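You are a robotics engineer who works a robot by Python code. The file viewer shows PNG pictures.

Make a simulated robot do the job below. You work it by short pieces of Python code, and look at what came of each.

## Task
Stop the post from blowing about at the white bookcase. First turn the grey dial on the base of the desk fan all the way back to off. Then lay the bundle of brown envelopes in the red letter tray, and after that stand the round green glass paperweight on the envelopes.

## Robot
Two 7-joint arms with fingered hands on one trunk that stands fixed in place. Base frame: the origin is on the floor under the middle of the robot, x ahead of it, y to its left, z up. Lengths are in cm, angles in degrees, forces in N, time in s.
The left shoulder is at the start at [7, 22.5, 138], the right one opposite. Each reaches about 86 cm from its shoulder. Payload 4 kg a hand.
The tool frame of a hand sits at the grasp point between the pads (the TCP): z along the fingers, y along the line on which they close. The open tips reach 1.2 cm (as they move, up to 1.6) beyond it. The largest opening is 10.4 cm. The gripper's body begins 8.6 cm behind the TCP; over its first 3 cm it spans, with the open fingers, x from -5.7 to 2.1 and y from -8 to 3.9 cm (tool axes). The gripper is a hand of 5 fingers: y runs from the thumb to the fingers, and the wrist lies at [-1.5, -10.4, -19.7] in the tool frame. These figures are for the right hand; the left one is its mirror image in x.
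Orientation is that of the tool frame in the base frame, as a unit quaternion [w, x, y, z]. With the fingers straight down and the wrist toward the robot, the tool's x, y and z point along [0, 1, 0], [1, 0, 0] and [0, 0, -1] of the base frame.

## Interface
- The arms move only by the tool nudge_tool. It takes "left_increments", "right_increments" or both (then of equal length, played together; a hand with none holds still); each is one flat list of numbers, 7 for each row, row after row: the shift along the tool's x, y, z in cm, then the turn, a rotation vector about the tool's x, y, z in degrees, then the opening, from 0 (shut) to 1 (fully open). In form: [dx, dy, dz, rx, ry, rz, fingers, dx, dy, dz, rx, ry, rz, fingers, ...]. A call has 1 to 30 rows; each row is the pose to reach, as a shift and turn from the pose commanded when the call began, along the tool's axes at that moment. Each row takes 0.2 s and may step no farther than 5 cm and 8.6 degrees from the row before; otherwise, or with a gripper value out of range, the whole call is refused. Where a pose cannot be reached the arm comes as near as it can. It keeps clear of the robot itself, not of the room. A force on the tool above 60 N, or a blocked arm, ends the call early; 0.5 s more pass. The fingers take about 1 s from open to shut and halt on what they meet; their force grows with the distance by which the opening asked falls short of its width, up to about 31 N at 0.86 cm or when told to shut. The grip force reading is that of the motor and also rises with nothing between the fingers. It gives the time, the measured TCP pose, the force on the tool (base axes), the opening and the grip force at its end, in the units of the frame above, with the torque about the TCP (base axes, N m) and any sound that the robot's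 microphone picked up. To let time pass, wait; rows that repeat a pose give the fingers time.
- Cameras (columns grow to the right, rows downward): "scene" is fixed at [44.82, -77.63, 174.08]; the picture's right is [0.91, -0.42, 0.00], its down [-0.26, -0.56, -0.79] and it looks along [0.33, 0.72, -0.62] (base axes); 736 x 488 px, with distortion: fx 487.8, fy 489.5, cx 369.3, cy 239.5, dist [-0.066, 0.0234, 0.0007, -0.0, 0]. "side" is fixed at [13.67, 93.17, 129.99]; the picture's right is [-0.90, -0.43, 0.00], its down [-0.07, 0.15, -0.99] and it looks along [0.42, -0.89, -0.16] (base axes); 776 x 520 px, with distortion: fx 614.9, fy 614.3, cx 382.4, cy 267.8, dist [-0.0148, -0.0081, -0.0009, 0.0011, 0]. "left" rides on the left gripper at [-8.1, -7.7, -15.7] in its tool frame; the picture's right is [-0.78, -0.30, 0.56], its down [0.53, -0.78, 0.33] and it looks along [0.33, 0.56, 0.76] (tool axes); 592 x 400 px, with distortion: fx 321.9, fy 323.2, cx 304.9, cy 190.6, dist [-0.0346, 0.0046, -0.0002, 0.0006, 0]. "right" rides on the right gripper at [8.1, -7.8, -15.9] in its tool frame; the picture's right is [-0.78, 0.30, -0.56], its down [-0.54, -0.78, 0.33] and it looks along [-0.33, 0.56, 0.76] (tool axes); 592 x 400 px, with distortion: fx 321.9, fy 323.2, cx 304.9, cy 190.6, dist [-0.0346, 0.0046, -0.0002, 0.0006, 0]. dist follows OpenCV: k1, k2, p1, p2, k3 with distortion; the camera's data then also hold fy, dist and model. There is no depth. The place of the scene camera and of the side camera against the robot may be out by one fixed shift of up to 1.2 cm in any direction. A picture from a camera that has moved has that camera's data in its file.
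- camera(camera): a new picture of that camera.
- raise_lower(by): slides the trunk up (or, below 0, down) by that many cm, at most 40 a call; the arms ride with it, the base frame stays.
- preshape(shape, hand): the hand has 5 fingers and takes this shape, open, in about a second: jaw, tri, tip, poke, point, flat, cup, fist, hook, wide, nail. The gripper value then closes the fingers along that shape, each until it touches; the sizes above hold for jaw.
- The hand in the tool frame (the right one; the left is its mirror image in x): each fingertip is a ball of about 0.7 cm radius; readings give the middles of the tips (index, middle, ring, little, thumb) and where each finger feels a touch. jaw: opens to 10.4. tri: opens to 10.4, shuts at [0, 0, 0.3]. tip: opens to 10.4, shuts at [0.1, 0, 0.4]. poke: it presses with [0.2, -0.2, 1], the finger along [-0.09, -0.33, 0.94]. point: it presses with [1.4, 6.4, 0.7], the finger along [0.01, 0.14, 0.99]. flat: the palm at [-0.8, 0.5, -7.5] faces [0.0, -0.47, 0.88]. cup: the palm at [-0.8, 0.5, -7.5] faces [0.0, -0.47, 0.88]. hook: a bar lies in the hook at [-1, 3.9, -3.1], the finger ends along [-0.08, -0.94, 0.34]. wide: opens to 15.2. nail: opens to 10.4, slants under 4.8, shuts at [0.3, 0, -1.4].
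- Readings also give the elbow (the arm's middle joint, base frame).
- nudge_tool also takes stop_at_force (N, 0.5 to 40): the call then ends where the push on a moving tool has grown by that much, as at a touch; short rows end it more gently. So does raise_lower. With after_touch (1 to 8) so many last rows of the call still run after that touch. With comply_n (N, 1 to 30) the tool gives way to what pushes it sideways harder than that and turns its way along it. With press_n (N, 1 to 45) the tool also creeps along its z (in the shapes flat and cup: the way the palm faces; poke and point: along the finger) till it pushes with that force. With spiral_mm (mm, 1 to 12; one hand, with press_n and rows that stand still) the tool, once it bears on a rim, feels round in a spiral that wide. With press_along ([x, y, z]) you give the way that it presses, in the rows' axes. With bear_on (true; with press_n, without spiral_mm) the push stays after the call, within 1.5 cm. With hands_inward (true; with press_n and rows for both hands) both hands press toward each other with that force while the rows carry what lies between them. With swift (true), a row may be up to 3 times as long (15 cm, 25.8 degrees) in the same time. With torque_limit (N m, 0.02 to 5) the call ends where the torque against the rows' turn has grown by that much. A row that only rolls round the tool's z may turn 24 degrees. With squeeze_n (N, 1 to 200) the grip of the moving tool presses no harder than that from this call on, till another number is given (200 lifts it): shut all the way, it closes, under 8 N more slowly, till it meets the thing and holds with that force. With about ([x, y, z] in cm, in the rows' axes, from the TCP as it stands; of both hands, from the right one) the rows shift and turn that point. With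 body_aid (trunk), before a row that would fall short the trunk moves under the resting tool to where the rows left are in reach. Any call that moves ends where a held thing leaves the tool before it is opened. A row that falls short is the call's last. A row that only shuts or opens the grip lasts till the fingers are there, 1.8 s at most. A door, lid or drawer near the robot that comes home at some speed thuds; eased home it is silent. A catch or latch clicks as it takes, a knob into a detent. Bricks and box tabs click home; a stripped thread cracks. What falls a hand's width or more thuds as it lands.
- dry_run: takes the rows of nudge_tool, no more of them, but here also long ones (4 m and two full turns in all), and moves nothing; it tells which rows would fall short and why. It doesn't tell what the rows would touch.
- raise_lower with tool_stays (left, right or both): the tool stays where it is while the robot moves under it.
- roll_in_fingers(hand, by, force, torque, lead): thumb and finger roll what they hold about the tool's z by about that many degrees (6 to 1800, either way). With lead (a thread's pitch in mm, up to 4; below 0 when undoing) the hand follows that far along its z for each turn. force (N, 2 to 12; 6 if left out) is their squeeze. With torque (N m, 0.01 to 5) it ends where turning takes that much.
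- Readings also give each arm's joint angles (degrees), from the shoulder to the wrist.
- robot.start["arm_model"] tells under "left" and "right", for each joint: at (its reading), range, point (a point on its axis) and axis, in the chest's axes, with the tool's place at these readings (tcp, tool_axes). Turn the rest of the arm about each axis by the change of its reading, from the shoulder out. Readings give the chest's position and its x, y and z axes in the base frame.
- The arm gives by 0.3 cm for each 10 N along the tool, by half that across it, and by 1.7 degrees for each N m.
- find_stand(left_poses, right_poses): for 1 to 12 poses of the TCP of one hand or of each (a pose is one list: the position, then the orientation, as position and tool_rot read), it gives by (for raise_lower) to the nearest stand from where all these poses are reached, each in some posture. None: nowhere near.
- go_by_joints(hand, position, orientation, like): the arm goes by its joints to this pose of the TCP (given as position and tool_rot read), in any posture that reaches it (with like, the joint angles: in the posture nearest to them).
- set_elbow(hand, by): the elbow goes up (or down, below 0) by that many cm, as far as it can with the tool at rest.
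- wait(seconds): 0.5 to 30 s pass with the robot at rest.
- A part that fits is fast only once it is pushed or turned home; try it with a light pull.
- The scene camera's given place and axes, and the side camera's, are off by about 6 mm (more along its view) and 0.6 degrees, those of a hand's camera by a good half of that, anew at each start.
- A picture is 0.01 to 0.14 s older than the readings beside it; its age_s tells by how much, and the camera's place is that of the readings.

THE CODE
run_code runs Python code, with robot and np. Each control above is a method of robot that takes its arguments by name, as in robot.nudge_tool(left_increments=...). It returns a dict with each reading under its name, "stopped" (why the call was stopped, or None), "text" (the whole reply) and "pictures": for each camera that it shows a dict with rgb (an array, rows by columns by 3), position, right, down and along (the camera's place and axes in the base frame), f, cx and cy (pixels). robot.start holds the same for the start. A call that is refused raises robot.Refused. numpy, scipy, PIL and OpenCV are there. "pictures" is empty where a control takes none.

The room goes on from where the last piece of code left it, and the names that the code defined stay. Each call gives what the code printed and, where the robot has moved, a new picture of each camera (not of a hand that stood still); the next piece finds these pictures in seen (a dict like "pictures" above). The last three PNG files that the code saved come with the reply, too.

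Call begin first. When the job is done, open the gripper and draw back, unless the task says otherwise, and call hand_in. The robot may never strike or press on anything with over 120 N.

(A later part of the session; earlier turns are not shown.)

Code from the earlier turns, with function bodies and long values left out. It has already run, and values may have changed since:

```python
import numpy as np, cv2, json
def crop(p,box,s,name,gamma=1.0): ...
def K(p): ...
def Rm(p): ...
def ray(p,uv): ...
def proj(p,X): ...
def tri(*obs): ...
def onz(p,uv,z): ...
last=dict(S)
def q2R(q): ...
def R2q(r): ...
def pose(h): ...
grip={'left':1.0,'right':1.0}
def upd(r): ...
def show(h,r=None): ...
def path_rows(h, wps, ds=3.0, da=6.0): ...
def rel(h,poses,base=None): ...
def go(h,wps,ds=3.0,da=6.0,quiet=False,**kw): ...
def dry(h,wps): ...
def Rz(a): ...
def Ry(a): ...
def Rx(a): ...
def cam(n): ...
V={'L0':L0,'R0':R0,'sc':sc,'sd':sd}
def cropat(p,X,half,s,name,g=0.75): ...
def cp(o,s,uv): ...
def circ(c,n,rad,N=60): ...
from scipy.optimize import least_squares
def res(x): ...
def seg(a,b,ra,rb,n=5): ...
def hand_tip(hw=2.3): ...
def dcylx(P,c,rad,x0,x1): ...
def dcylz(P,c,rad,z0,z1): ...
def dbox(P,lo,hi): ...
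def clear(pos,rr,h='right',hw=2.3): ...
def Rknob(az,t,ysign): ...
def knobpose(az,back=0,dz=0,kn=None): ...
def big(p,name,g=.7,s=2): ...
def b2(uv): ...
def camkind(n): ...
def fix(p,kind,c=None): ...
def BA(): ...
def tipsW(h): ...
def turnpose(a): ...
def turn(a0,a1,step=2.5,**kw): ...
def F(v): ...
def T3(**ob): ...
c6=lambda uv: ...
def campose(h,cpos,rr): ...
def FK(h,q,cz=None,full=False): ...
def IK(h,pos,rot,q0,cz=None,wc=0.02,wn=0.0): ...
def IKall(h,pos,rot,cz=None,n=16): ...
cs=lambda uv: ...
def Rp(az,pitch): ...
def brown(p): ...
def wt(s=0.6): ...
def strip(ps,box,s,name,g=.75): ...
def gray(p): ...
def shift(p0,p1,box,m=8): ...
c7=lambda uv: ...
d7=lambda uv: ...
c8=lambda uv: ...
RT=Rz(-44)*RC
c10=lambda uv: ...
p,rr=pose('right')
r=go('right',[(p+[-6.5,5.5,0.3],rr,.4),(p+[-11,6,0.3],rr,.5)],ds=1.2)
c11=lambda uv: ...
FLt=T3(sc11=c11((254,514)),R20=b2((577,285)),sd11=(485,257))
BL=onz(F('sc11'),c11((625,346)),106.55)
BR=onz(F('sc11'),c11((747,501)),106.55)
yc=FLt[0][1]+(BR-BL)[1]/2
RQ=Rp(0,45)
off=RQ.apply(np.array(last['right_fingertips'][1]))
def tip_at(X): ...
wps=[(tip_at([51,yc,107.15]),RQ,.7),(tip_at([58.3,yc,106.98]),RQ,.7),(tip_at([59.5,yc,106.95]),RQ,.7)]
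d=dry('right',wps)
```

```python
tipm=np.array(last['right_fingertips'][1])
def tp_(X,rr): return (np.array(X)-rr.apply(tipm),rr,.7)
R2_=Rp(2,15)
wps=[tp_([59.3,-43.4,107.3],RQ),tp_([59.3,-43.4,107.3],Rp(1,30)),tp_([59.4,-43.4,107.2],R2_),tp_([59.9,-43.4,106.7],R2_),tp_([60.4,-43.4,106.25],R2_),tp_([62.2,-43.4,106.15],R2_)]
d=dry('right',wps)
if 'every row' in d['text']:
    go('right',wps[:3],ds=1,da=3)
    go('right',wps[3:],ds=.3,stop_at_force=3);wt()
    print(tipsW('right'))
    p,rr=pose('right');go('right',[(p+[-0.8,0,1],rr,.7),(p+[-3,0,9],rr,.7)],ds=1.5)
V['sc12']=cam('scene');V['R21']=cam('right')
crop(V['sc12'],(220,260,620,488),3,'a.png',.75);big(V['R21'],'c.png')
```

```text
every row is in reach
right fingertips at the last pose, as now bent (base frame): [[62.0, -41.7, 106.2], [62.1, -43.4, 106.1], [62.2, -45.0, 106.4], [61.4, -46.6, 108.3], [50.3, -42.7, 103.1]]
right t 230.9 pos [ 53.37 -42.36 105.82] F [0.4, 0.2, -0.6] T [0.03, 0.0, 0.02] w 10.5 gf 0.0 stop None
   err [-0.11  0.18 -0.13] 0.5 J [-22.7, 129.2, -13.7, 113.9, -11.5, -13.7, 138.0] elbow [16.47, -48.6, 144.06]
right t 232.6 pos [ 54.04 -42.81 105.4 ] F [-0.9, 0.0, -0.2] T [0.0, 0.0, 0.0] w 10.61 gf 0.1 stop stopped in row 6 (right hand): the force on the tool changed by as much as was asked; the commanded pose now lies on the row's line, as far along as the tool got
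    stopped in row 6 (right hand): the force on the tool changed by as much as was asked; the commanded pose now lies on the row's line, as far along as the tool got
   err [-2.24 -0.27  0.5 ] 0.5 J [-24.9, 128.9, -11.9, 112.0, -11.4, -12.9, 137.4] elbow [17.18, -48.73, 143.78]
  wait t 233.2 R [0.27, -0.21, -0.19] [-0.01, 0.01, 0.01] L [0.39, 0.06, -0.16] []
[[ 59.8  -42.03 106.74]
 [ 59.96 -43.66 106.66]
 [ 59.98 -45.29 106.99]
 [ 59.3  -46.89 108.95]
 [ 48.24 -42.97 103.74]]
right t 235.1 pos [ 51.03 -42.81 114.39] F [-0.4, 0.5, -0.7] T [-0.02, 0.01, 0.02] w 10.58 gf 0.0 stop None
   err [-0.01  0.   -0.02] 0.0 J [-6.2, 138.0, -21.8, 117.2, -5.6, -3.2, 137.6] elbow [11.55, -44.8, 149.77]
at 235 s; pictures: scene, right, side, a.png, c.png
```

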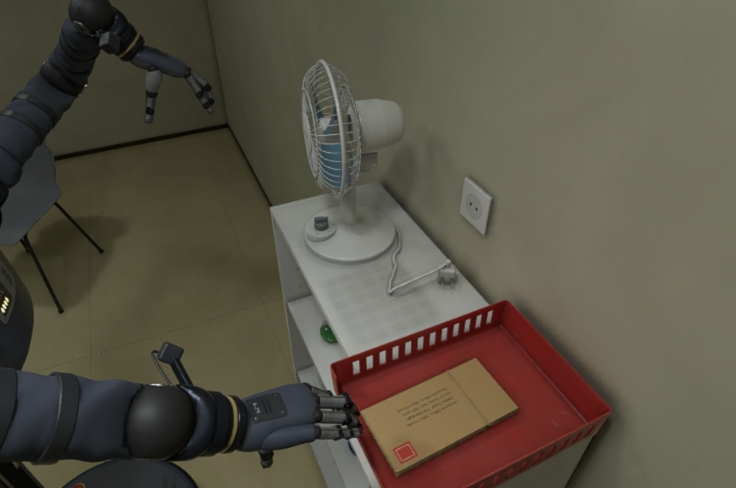

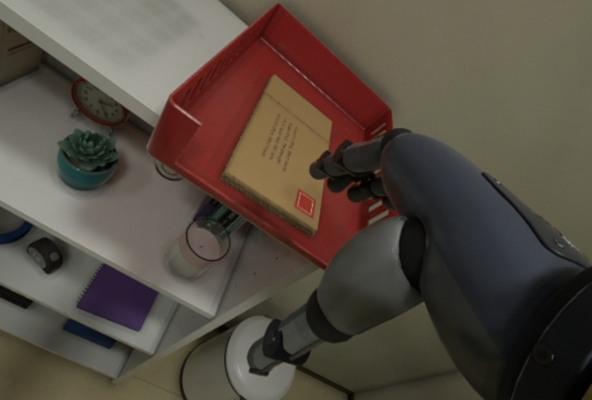

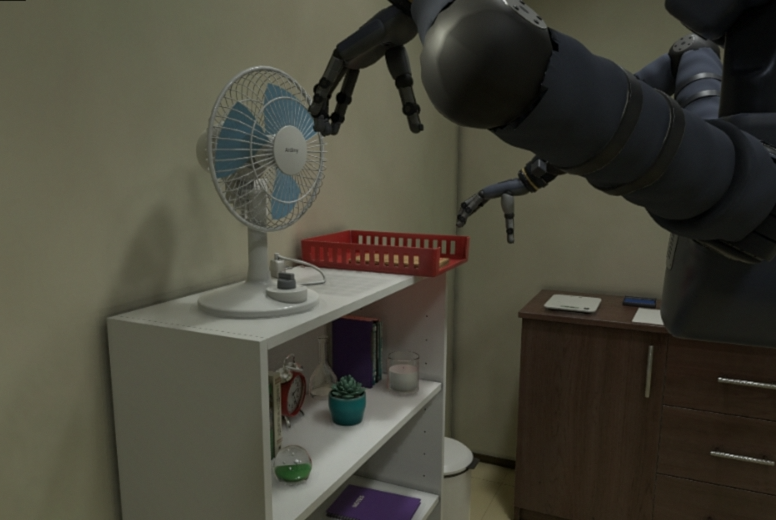

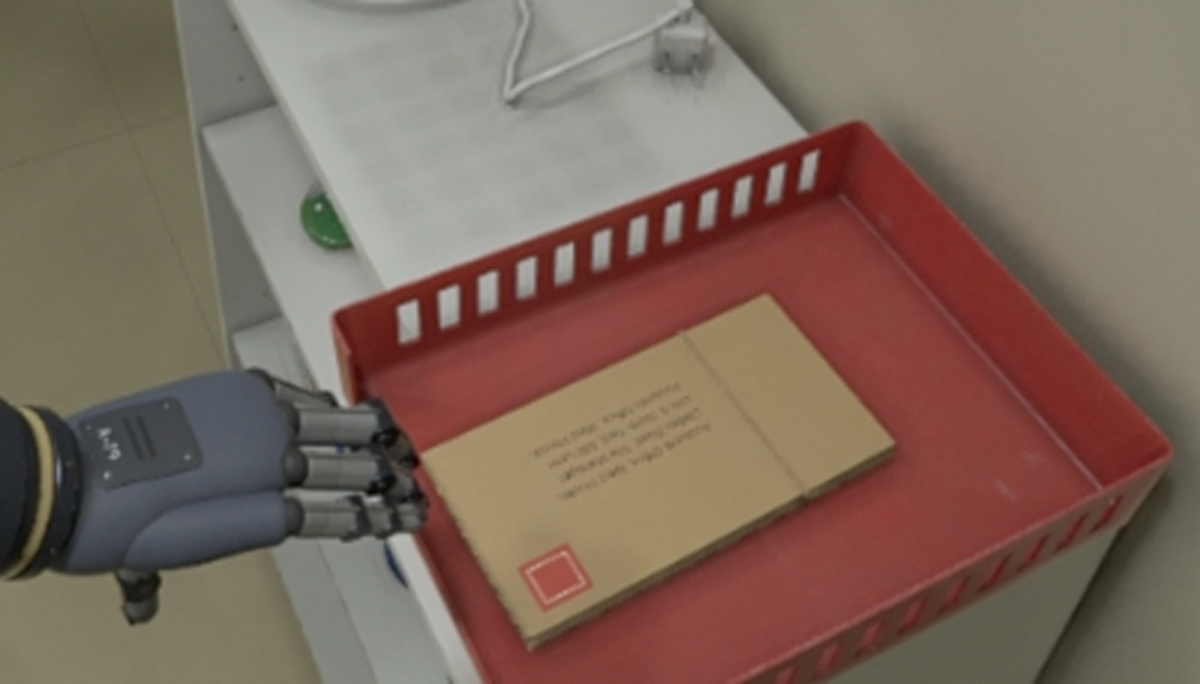

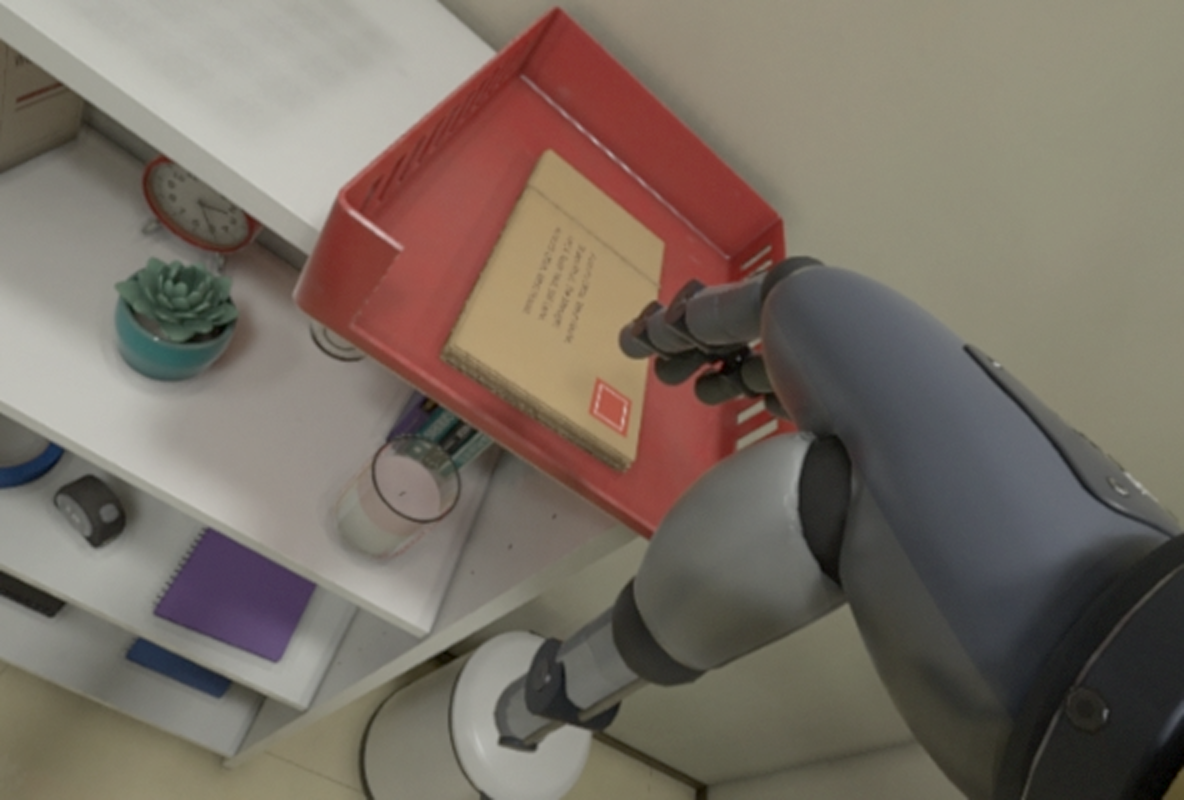

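```python
print('BL',T3(sc12=c11((768,293)),R21=b2((549,149))),'BR',T3(sc12=c11((895,441)),R21=b2((664,241))))
print('FR',T3(sc12=c11((530,641)),R21=b2((634,459))),'FL',T3(sc12=c11((419,455)),R21=b2((448,344))))
# paperweight outline
for v,nm in (('L2','a.png'),('R2','b.png'),('sd','c.png')):
    cropat(F(v),[72.2,5.6,75],45 if v!='sd' else 40,10,nm,.7)
```

```text
BL (array([ 82.87, -36.4 , 106.68]), [0.07, 0.07]) BR (array([ 83.39, -47.26, 106.83]), [0.01, 0.01])
FR (array([ 61.59, -48.55, 106.7 ]), [0.12, 0.12]) FL (array([ 60.79, -37.49, 106.63]), [0.05, 0.05])
a.png origin 463 164 scale 10
b.png origin 76 176 scale 10
c.png origin 252 426 scale 10
at 235 s; pictures: a.png, b.png, c.png
```

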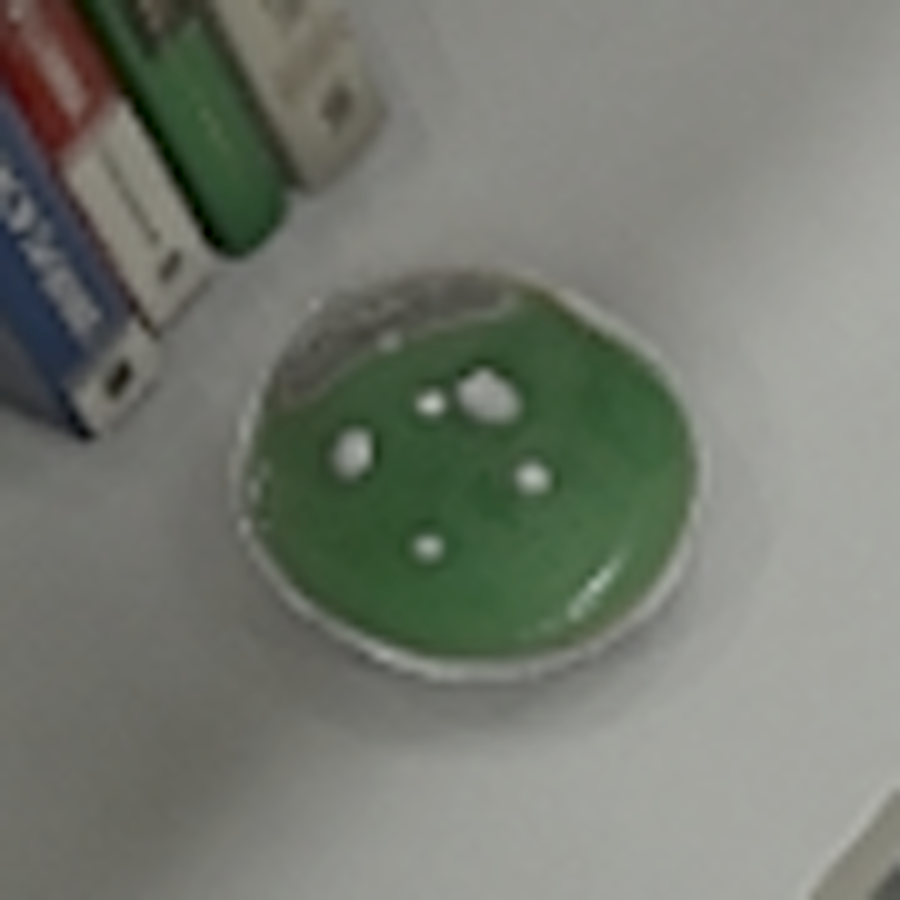

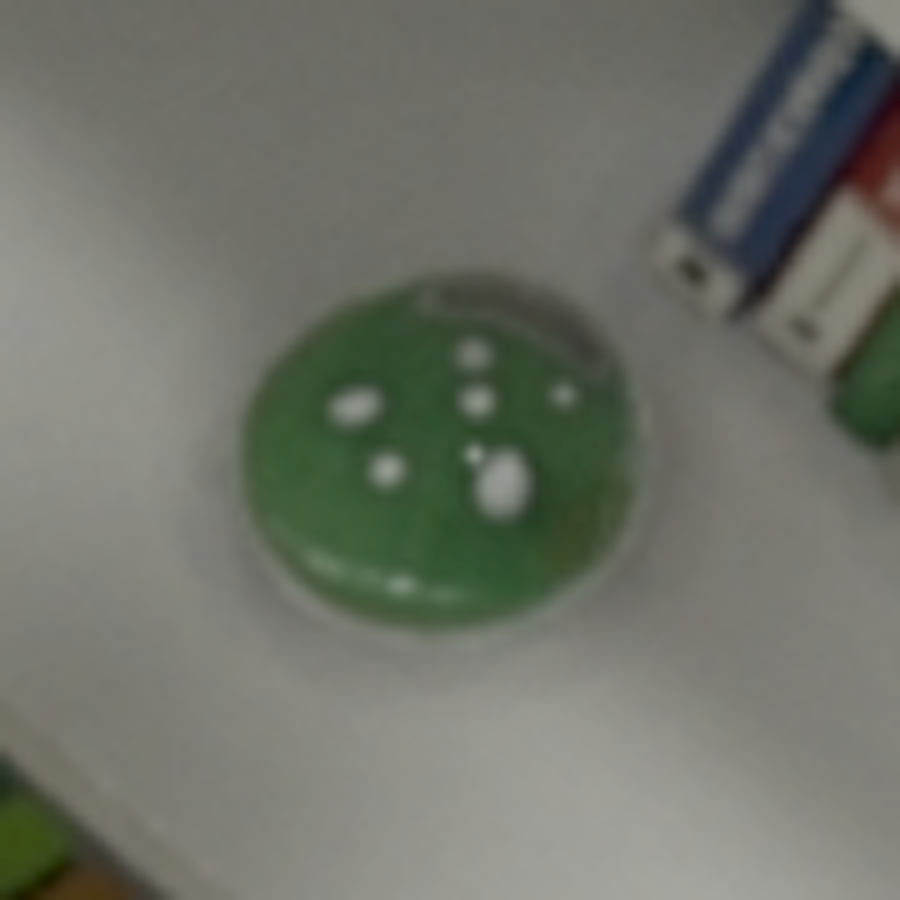

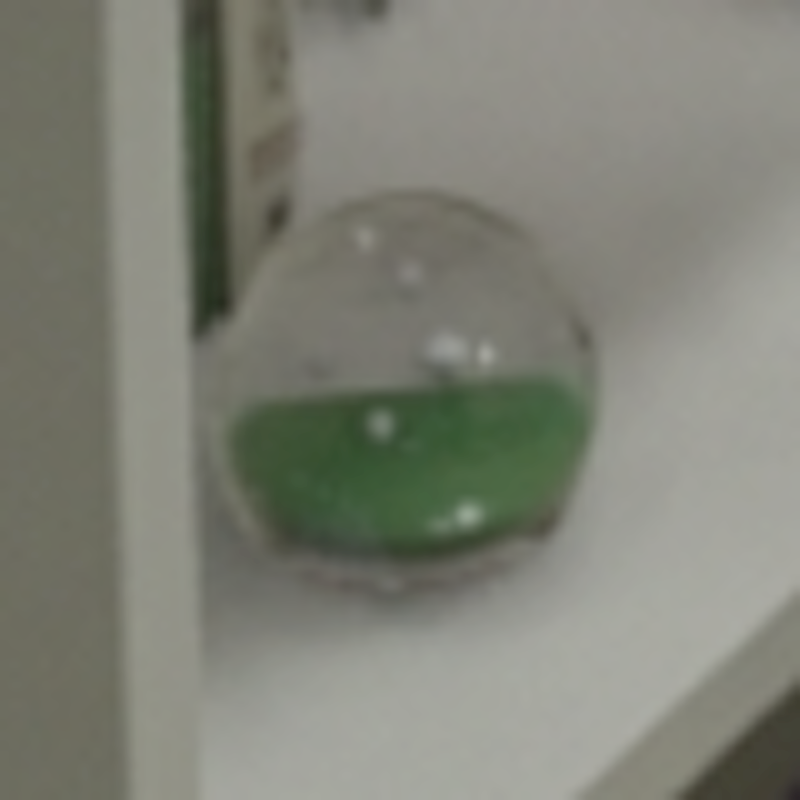

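```python
PW,e=T3(L2=cp((463,164),10,(468,470)),R2=cp((76,176),10,(440,457)),sd=cp((252,426),10,(405,388)));print(PW,e)
def angr(v,o,a,b): 
    d1=ray(F(v),cp(o,10,a))[1];d2=ray(F(v),cp(o,10,b))[1];return np.sin(np.arccos(d1@d2)/2)*np.linalg.norm(F(v)['position']-PW)
print('radius',angr('L2',(463,164),(235,480),(703,465)),angr('L2',(463,164),(468,260),(468,682)),angr('sd',(252,426),(212,400),(600,380)),angr('R2',(76,176),(238,450),(645,455)))
print('blue book',T3(L2=cp((463,164),10,(88,436)),R2=cp((76,176),10,(655,250))),T3(L2=cp((463,164),10,(157,365)),R2=cp((76,176),10,(733,318))))
print('green',onz(F('L2'),cp((463,164),10,(245,258)),71.7),'cream',onz(F('L2'),cp((463,164),10,(350,165)),71.7))
print('plant',T3(L2=b2((1160,150)),R2=b2((490,585))))
for nm,pos,rot,cz in [('pick R',[72,5.6,75],Rp(20,25),100),('pick R',[72,5.6,75],Rp(30,20),100),('place',[72.2,-42.4,110],Rp(0,25),125),('place',[72.2,-42.4,110],Rp(-15,20),125)]:
    print(nm);IKall('right',pos,rot,cz=cz,n=8)
```

```text
[71.83  5.82 75.39] [0.1, 0.16, 0.25]
radius 3.512884717867743 3.645143676700804 3.4841650446159043 3.3952821564705657
blue book (array([79.7 ,  7.14, 72.82]), [0.01, 0.01]) (array([79.86,  5.06, 72.52]), [0.09, 0.09])
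green [80.37  1.89 71.7 ] cream [79.9  -0.81 71.7 ]
plant (array([ 74.6 , -20.73,  80.73]), [0.07, 0.07])
pick R
   [ 67.  11. -74.  72.  19. -47.  55.] 0.0 margin 34 elbow [ 37. -27.  88.]
   [  86.   11. -105.   72. -154.   40.  -98.] 0.0 margin 10 elbow [ 40. -27.  97.]
   [ 50.   0. -42.  72.   8. -52.  27.] 0.01 margin 23 elbow [ 33. -21.  80.]
pick R
   [ 70.  12. -73.  67.  39. -42.  34.] 0.0 margin 35 elbow [ 38. -27.  89.]
place
   [ 50.  47. -23.  79.  46. -53.   9.] 0.0 margin 62 elbow [ 26. -46. 111.]
   [  97.   62. -104.   79. -119.   27. -141.] 0.0 margin 31 elbow [ 24. -51. 127.]
   [ -57.  129.   31.   79. -129.   10. -108.] 0.0 margin 9 elbow [ 26. -47. 135.]
   [ 81.  62. -79.  79.  59. -34.  30.] 0.0 margin 65 elbow [ 24. -51. 123.]
   [ 70.  60. -62.  79.  56. -39.  25.] 0.0 margin 65 elbow [ 24. -50. 120.]
place
   [ 77. -17.  70.  80. 146.  62. 131.] 0.01 margin 6 elbow [ 38. -15. 118.]
   [ 50.  34. -12.  80.  21. -70.  18.] 0.0 margin 45 elbow [ 29. -41. 109.]
   [  96.   57.  -99.   80. -131.   45. -123.] 0.0 margin 33 elbow [ 26. -49. 127.]
   [ -56.  135.   31.   80. -124.   27.  -99.] 0.0 margin 10 elbow [ 28. -45. 137.]
   [ 61.  50. -43.  80.  35. -61.  36.] 0.0 margin 54 elbow [ 27. -47. 116.]
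at 235 s; pictures: none, as the robot has not moved
```

```python
def joint_sweep(h,q0,q1):
    P=np.array([FK(h,np.array(q0)+(np.array(q1)-np.array(q0))*t)[0] for t in np.linspace(0,1,15)]);print('sweep min',P.min(0).round(),'max',P.max(0).round())
def byjoints(h,tp,tr,q0):
    q,e,m=IK(h,np.array(tp,float),tr,np.array(q0,float));print('like',q.round(),round(e,2),round(m));joint_sweep(h,last[h+'_joint angles'],q)
    try:
        r=upd(robot.go_by_joints(hand=h,position=[float(x) for x in tp],orientation=R2q(tr),like=[float(x) for x in q]));show(h,r);print(last[h+'_joint angles'],last[h+'_elbow']);return True
    except robot.Refused as ex: print('refused',ex);return False
p,rr=pose('right')
wps=[([47,-38,122],Rp(2,5),.7)]
d=dry('right',wps)
if 'every row' in d['text']:
    go('right',wps)
    r=upd(robot.preshape(shape='jaw',hand='right'));grip['right']=1
    byjoints('right',[46,-22,118],Rp(15,8),[70,50,-60,110,50,-50,30])
```

```text
every row is in reach
right fingertips at the last pose, as now bent (base frame): [[53.0, -37.2, 122.4], [53.1, -38.9, 122.2], [53.2, -40.5, 122.5], [52.8, -42.1, 124.5], [41.0, -38.2, 121.4]]
right t 239.5 pos [ 47.15 -37.97 122.01] F [-0.6, 0.2, -0.5] T [0.02, 0.03, 0.01] w 10.58 gf 0.0 stop None
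   err [0.15 0.03 0.01] 0.5 J [9.8, 110.8, 5.1, 118.9, 94.5, -55.7, 32.5] elbow [6.94, -53.37, 138.31]
like [100.  72. -79. 134.  73. -73.  51.] 0.0 10
sweep min [ 45. -39. 117.] max [ 47. -22. 122.]
right t 244.2 pos [ 46.03 -21.92 117.98] F [1.0, 0.7, 0.3] T [0.02, 0.02, 0.01] w 9.5 gf 0.0 stop None
[96.8, 71.3, -75.1, 133.8, 72.6, -74.0, 50.9] [19.15, -53.26, 128.48]
at 244 s; pictures: scene, right, side
```

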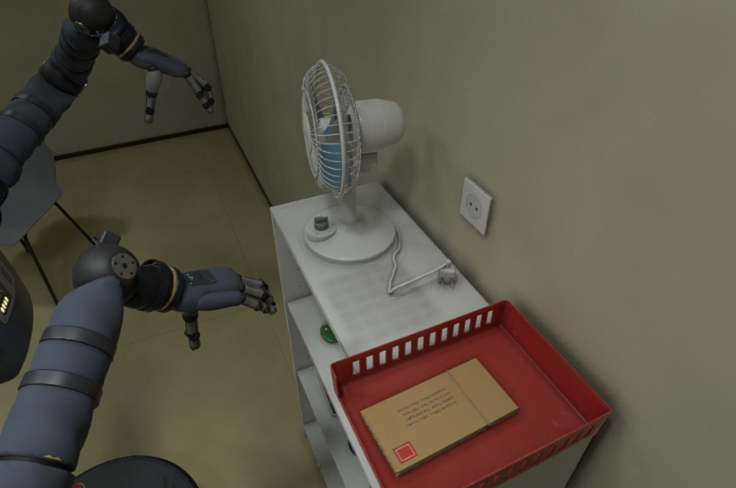

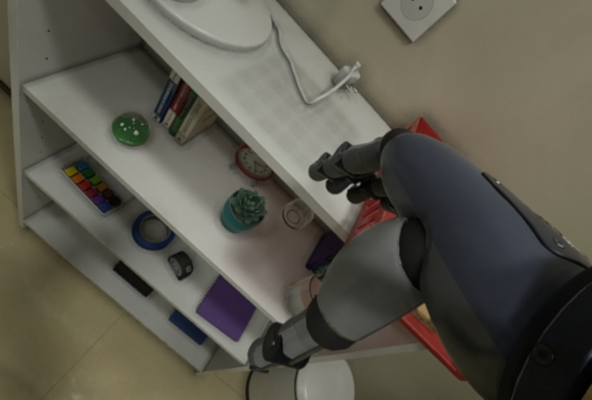

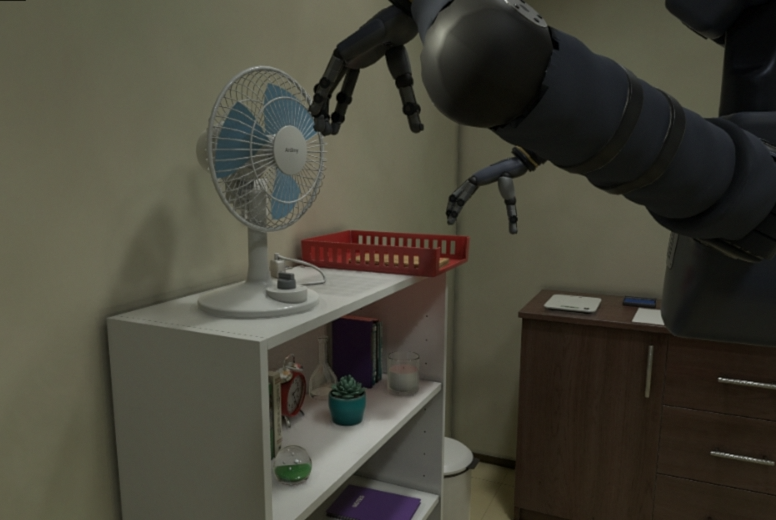

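```python
V['R22']=seen['right']
print(last['chest position'])
r=upd(robot.raise_lower(by=float(100-last['chest position'][2])));show('right');show('left');print(last['chest position'])
RW=Rp(22,10)
wps=[([54,-2,84],RW,.92),([62,1,84],RW,.92),([71.8,5.8,82],RW,.92),([71.8,5.8,75],RW,.92)]
d=dry('right',wps)
if 'every row' in d['text']:
    go('right',wps[:1]);V['R23']=cam('right')
    go('right',wps[1:2]);V['R24']=cam('right')
    cropat(F('R23'),PW,60,8,'a.png',.65);cropat(F('R24'),PW,80,6,'b.png',.65)
```

```text
[0.07, -0.02, 126.27]
right t 250.2 pos [ 45.97 -21.98  91.87] F [0.1, 0.4, -0.6] T [0.01, 0.01, 0.04] w 9.5 gf 0.0 stop None
left t 250.2 pos [ 47.8   22.09 107.85] F [-0.1, 0.3, 0.5] T [-0.03, 0.01, 0.02] w 10.37 gf 0.1 stop None
[0.02, 0.02, 100.12]
every row is in reach
right fingertips at the last pose, as now bent (base frame): [[77.0, 8.6, 75.6], [77.7, 7.0, 75.5], [78.3, 5.5, 75.9], [78.3, 3.8, 77.7], [66.5, 3.6, 73.8]]
right t 252.4 pos [54.06 -1.98 83.93] F [-0.1, -0.4, -0.1] T [0.0, -0.03, -0.02] w 9.42 gf 0.0 stop None
   err [ 0.06  0.02 -0.07] 0.3 J [87.8, 32.9, -84.4, 115.4, 48.2, -72.6, 65.4] elbow [35.84, -38.6, 98.95]
right t 254.2 pos [61.96  1.02 84.  ] F [0.8, -0.4, -0.6] T [0.03, -0.01, 0.0] w 9.42 gf 0.1 stop None
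   err [-0.04  0.02  0.  ] 0.5 J [87.5, 24.4, -84.2, 95.6, 50.8, -64.7, 55.7] elbow [37.77, -34.73, 99.04]
a.png origin 228 73 scale 8
b.png origin 189 104 scale 6
at 254 s; pictures: scene, right, left, side, a.png, b.png
```

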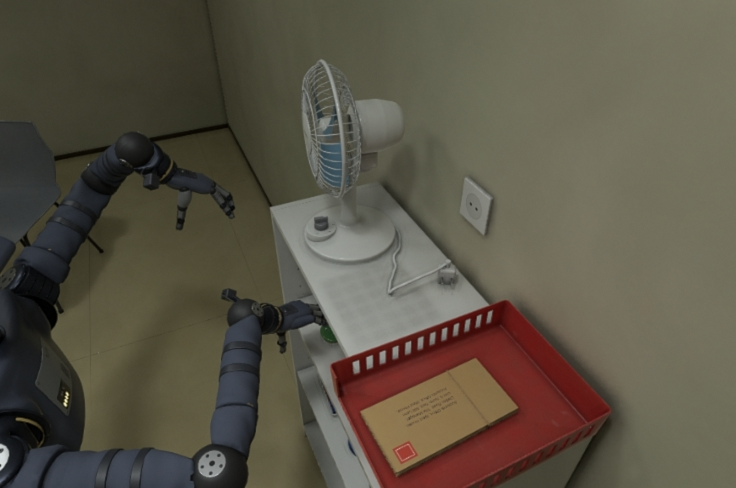

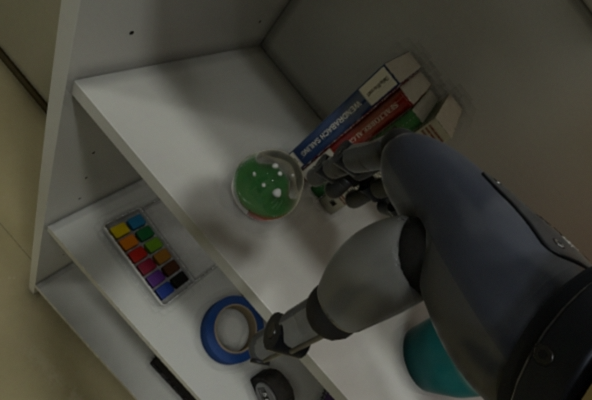

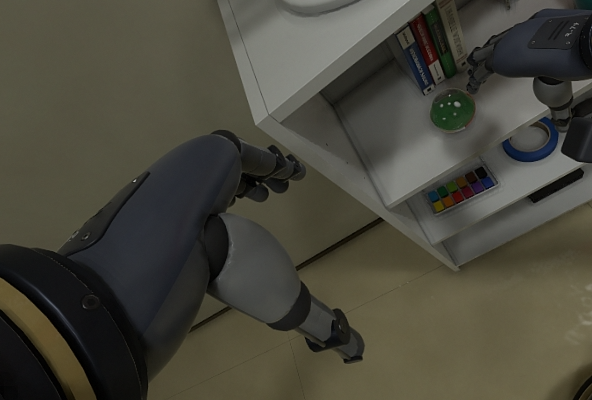

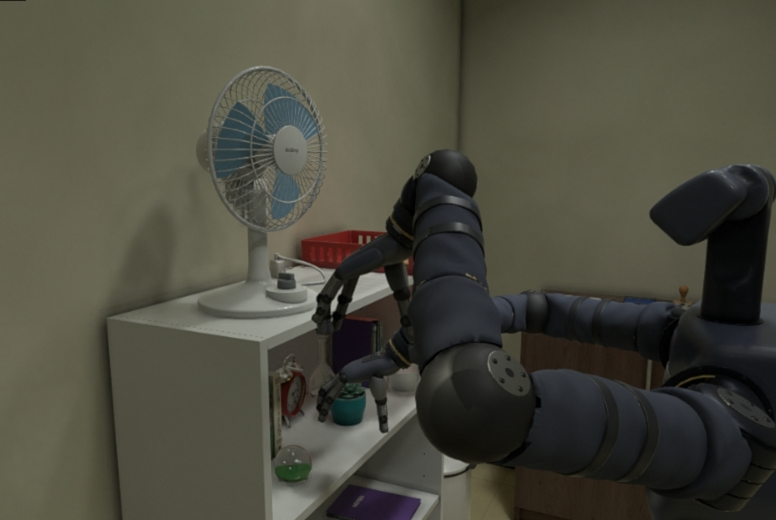

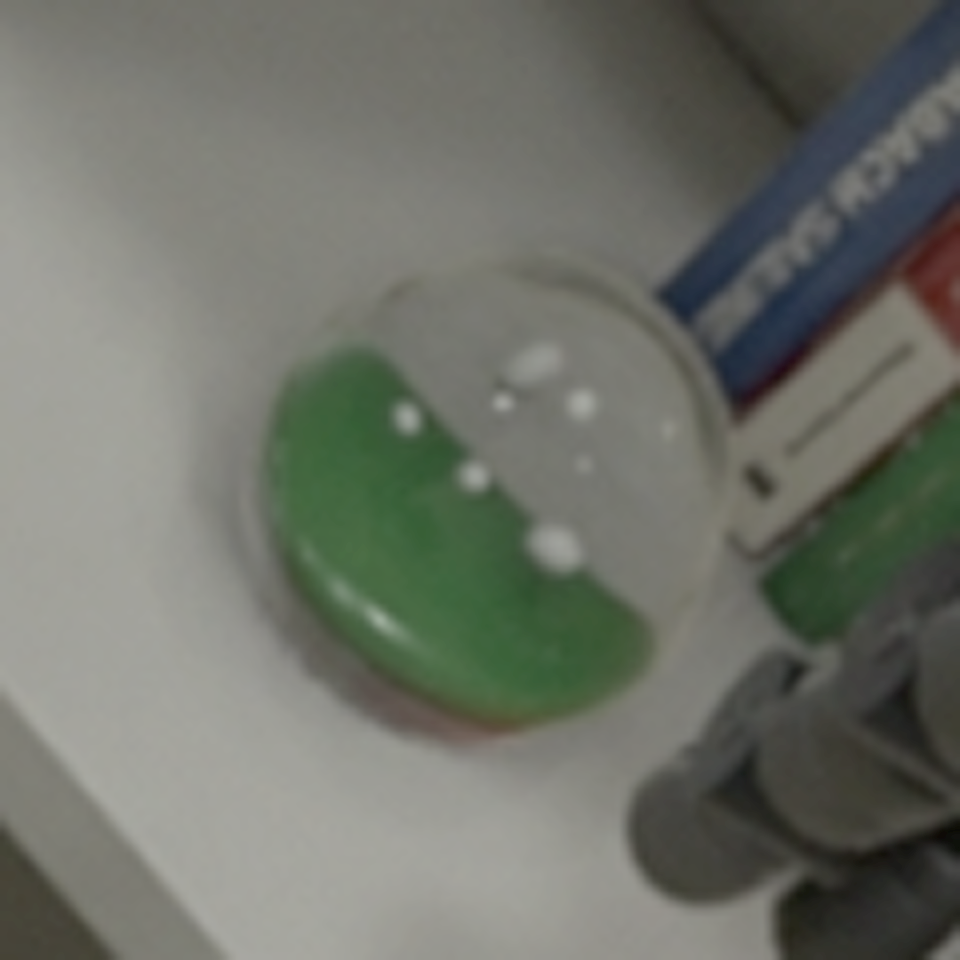

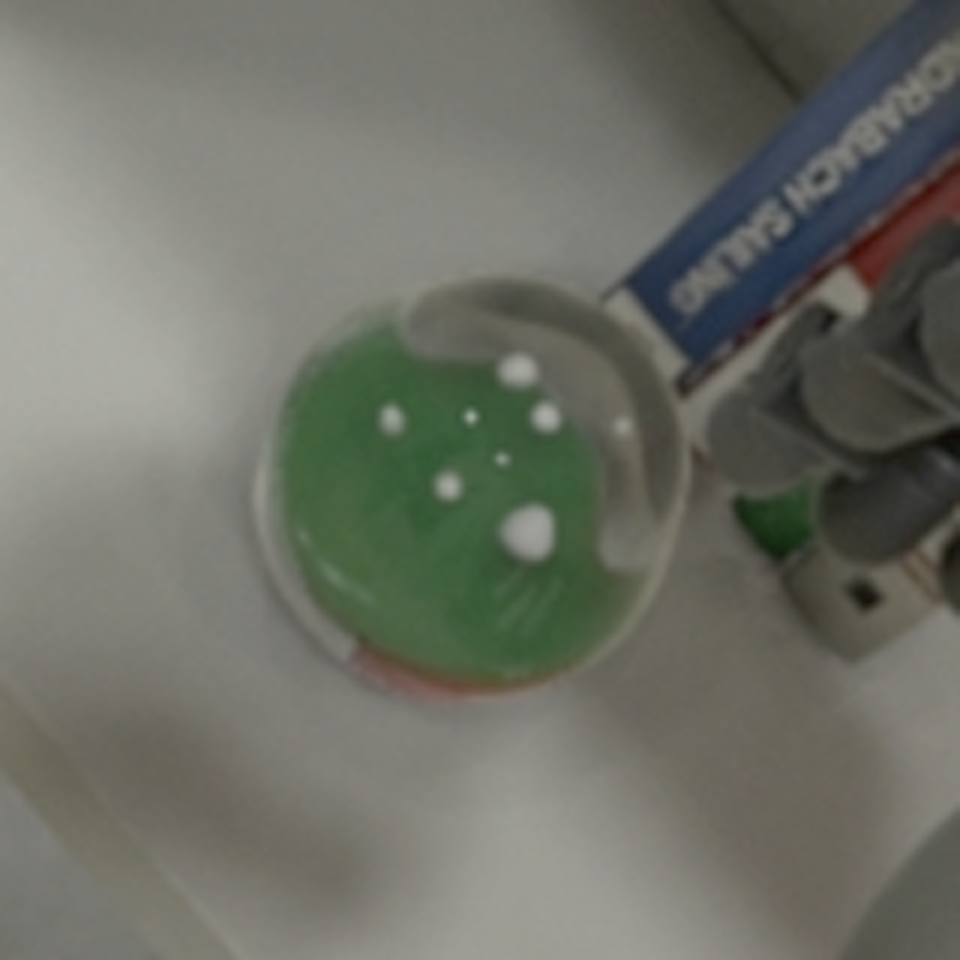

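```python
outl={'R23':[cp((228,73),8,u) for u in [(240,500),(275,400),(380,290),(500,252),(620,275),(700,360),(733,470),(700,600),(620,690),(480,742),(340,690),(265,590)]],
'R24':[cp((189,104),6,u) for u in [(255,490),(290,380),(380,300),(490,275),(600,300),(670,380),(690,470),(660,580),(570,668),(460,698),(350,665),(280,580)]],
'L2':[cp((463,164),10,u) for u in [(235,480),(703,465),(468,260),(468,682),(300,320),(640,625),(300,620),(630,325)]],
'sd':[cp((252,426),10,u) for u in [(212,400),(600,380),(405,188),(270,245),(545,245)]]}
def resS(x):
    o=[]
    for v,us in outl.items():
        for u in us:
            a,d=ray(F(v),u);w=x[:3]-a;o.append((np.linalg.norm(w-d*(w@d))-x[3])*(1 if v[0]=='R' else .5))
    return o
s=least_squares(resS,np.r_[PW,3.5]);print(s.x.round(2),np.round(s.fun,2));PW=s.x[:3];RAD=s.x[3]
print('shelf corner',T3(R24=(73,82),R2=b2((11,372)),L1=b2((820,493)),R22=(24,86)))
print('blue corner',T3(R24=cp((189,104),6,(603,298)),L2=cp((463,164),10,(88,436))))
PG2=PW-RW.apply([-0.25,0,-0.15]);print(PG2)
go('right',[([68,4,83],RW,.92),(PG2+[0,0,6],RW,.92)],ds=1.5)
print(tipsW('right'));V['R25']=cam('right');big(V['R25'],'a.png');V['L6']=cam('left');crop(V['L6'],(360,0,592,200),5,'b.png',.65)
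```

```text
[71.95  5.82 75.2   3.55] [ 0.05 -0.21 -0.28 -0.11  0.12  0.11  0.08 -0.06 -0.09  0.07  0.04 -0.
  0.15  0.03 -0.06 -0.05  0.13  0.07 -0.05 -0.18 -0.18 -0.02  0.11  0.09
 -0.04  0.01  0.06  0.05  0.01  0.06  0.05  0.02  0.02 -0.07  0.11  0.14
  0.03]
shelf corner (array([64.07, 22.88, 72.87]), [0.25, 0.3, 0.14, 0.08])
blue corner (array([79.01,  7.45, 73.99]), [0.16, 0.16])
[71.87805354  6.06052545 75.05477294]
right t 256.5 pos [71.94  5.84 81.14] F [-0.2, -0.4, 0.0] T [0.04, 0.01, 0.01] w 9.42 gf 0.0 stop None
   err [ 0.06 -0.22  0.09] 0.2 J [85.0, 6.9, -84.4, 61.3, 54.2, -53.4, 41.4] elbow [40.04, -24.86, 97.86]
[[76.82  8.42 81.69]
 [77.46  6.88 81.81]
 [78.09  5.44 82.15]
 [78.08  3.76 83.77]
 [66.91  3.81 79.88]]
at 257 s; pictures: scene, right, side, a.png, b.png
```

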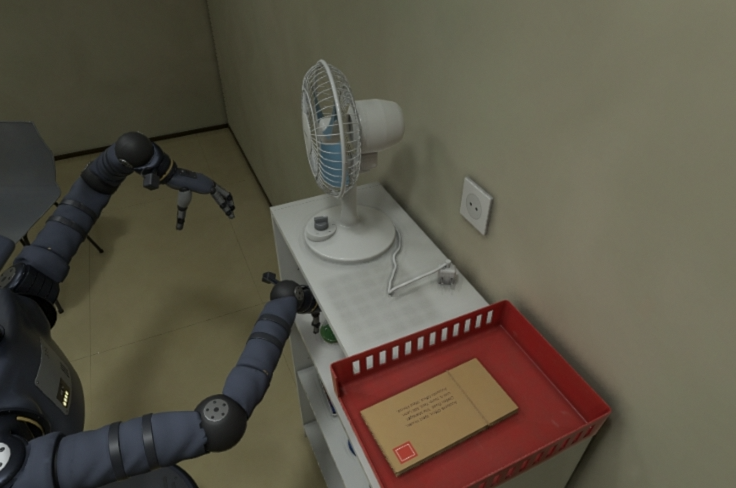

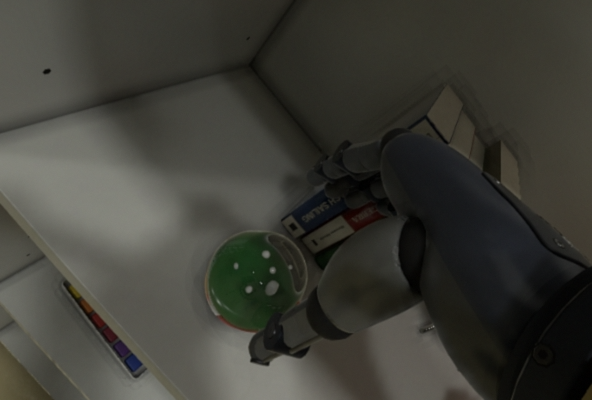

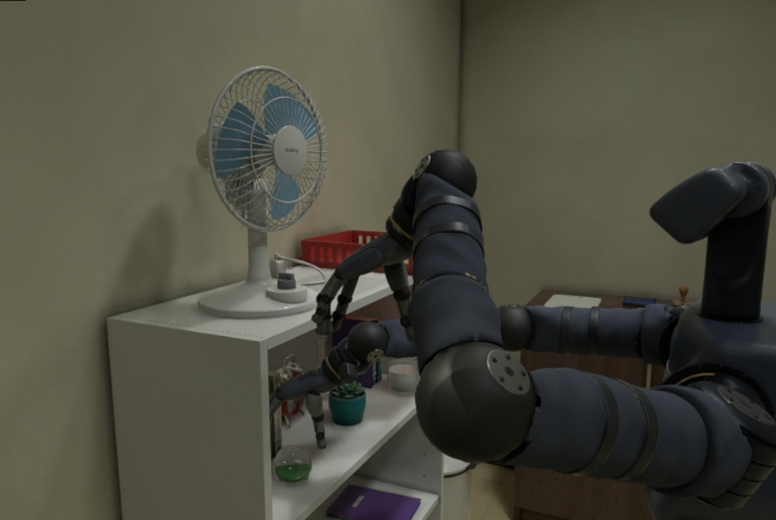

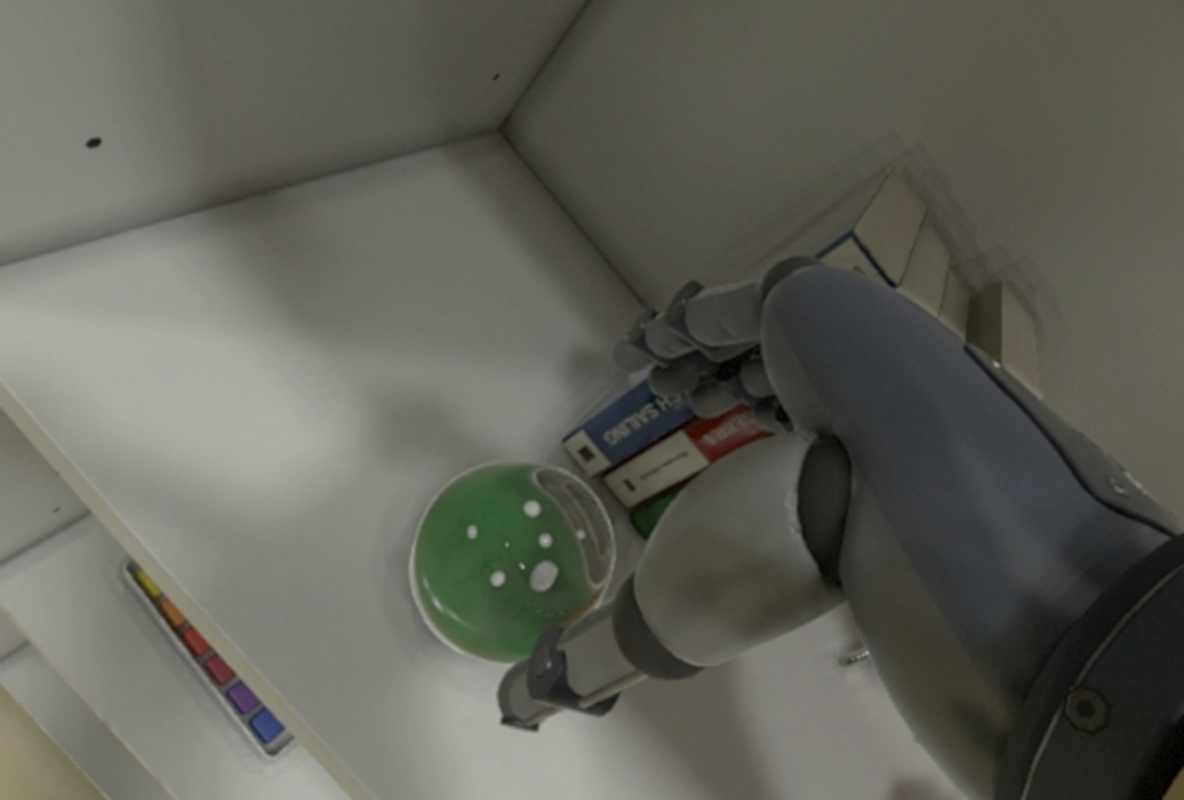

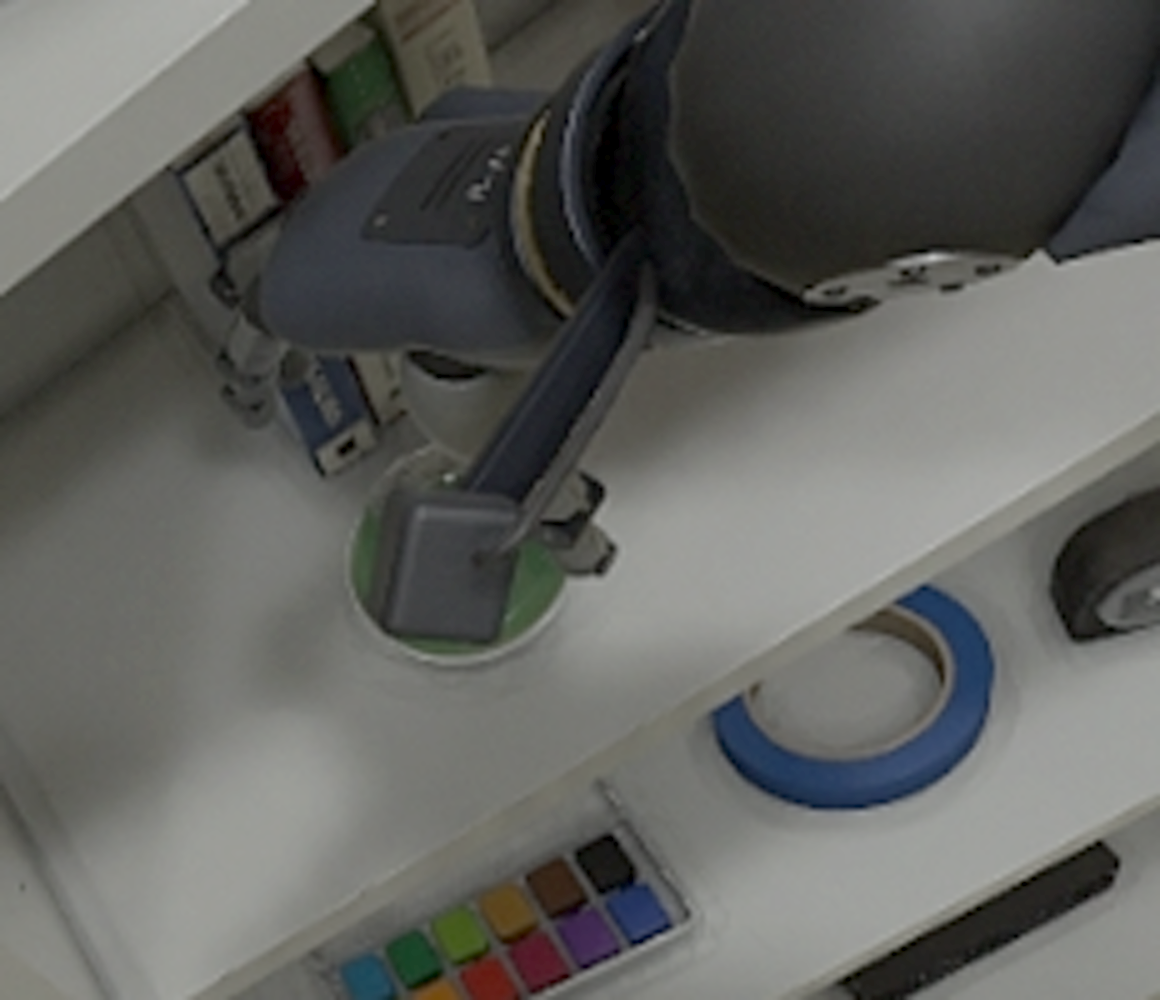

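```python
RW=Rp(22,6.5);PG2=PW-RW.apply([-0.25,0,-0.15])+[-0.1,0,0]
go('right',[(PG2+[0,0,4],RW,.86)],ds=.8,da=1.5,stop_at_force=3)
go('right',[(PG2,RW,.86)],ds=.4,stop_at_force=3);wt()
print(tipsW('right'));V['R26']=cam('right');big(V['R26'],'a.png');crop(cam('side'),(250,380,400,510),7,'b.png',.7)
```

```text
right t 257.9 pos [71.79  6.15 78.81] F [0.0, 0.3, 0.4] T [-0.02, 0.01, -0.01] w 8.8 gf 0.0 stop None
   err [ 0.02  0.09 -0.24] 0.2 J [83.8, 4.5, -84.3, 56.7, 56.9, -54.1, 37.9] elbow [39.89, -22.98, 96.97]
right t 260.5 pos [71.77  6.2  75.13] F [0.4, 0.2, -1.1] T [0.0, -0.01, -0.02] w 8.8 gf 0.0 stop None
   err [0.   0.14 0.08] 0.5 J [80.3, 4.1, -85.2, 55.7, 53.6, -51.4, 39.6] elbow [39.62, -23.12, 94.98]
  wait t 261.1 R [0.02, 0.19, 0.08] [0.02, -0.02, 0.02] L [0.02, 0.05, 0.26] []
[[76.31  8.64 75.34]
 [77.07  7.08 75.35]
 [77.72  5.61 75.72]
 [77.87  4.03 77.37]
 [66.97  4.29 74.25]]
at 261 s; pictures: scene, right, side, a.png, b.png
```

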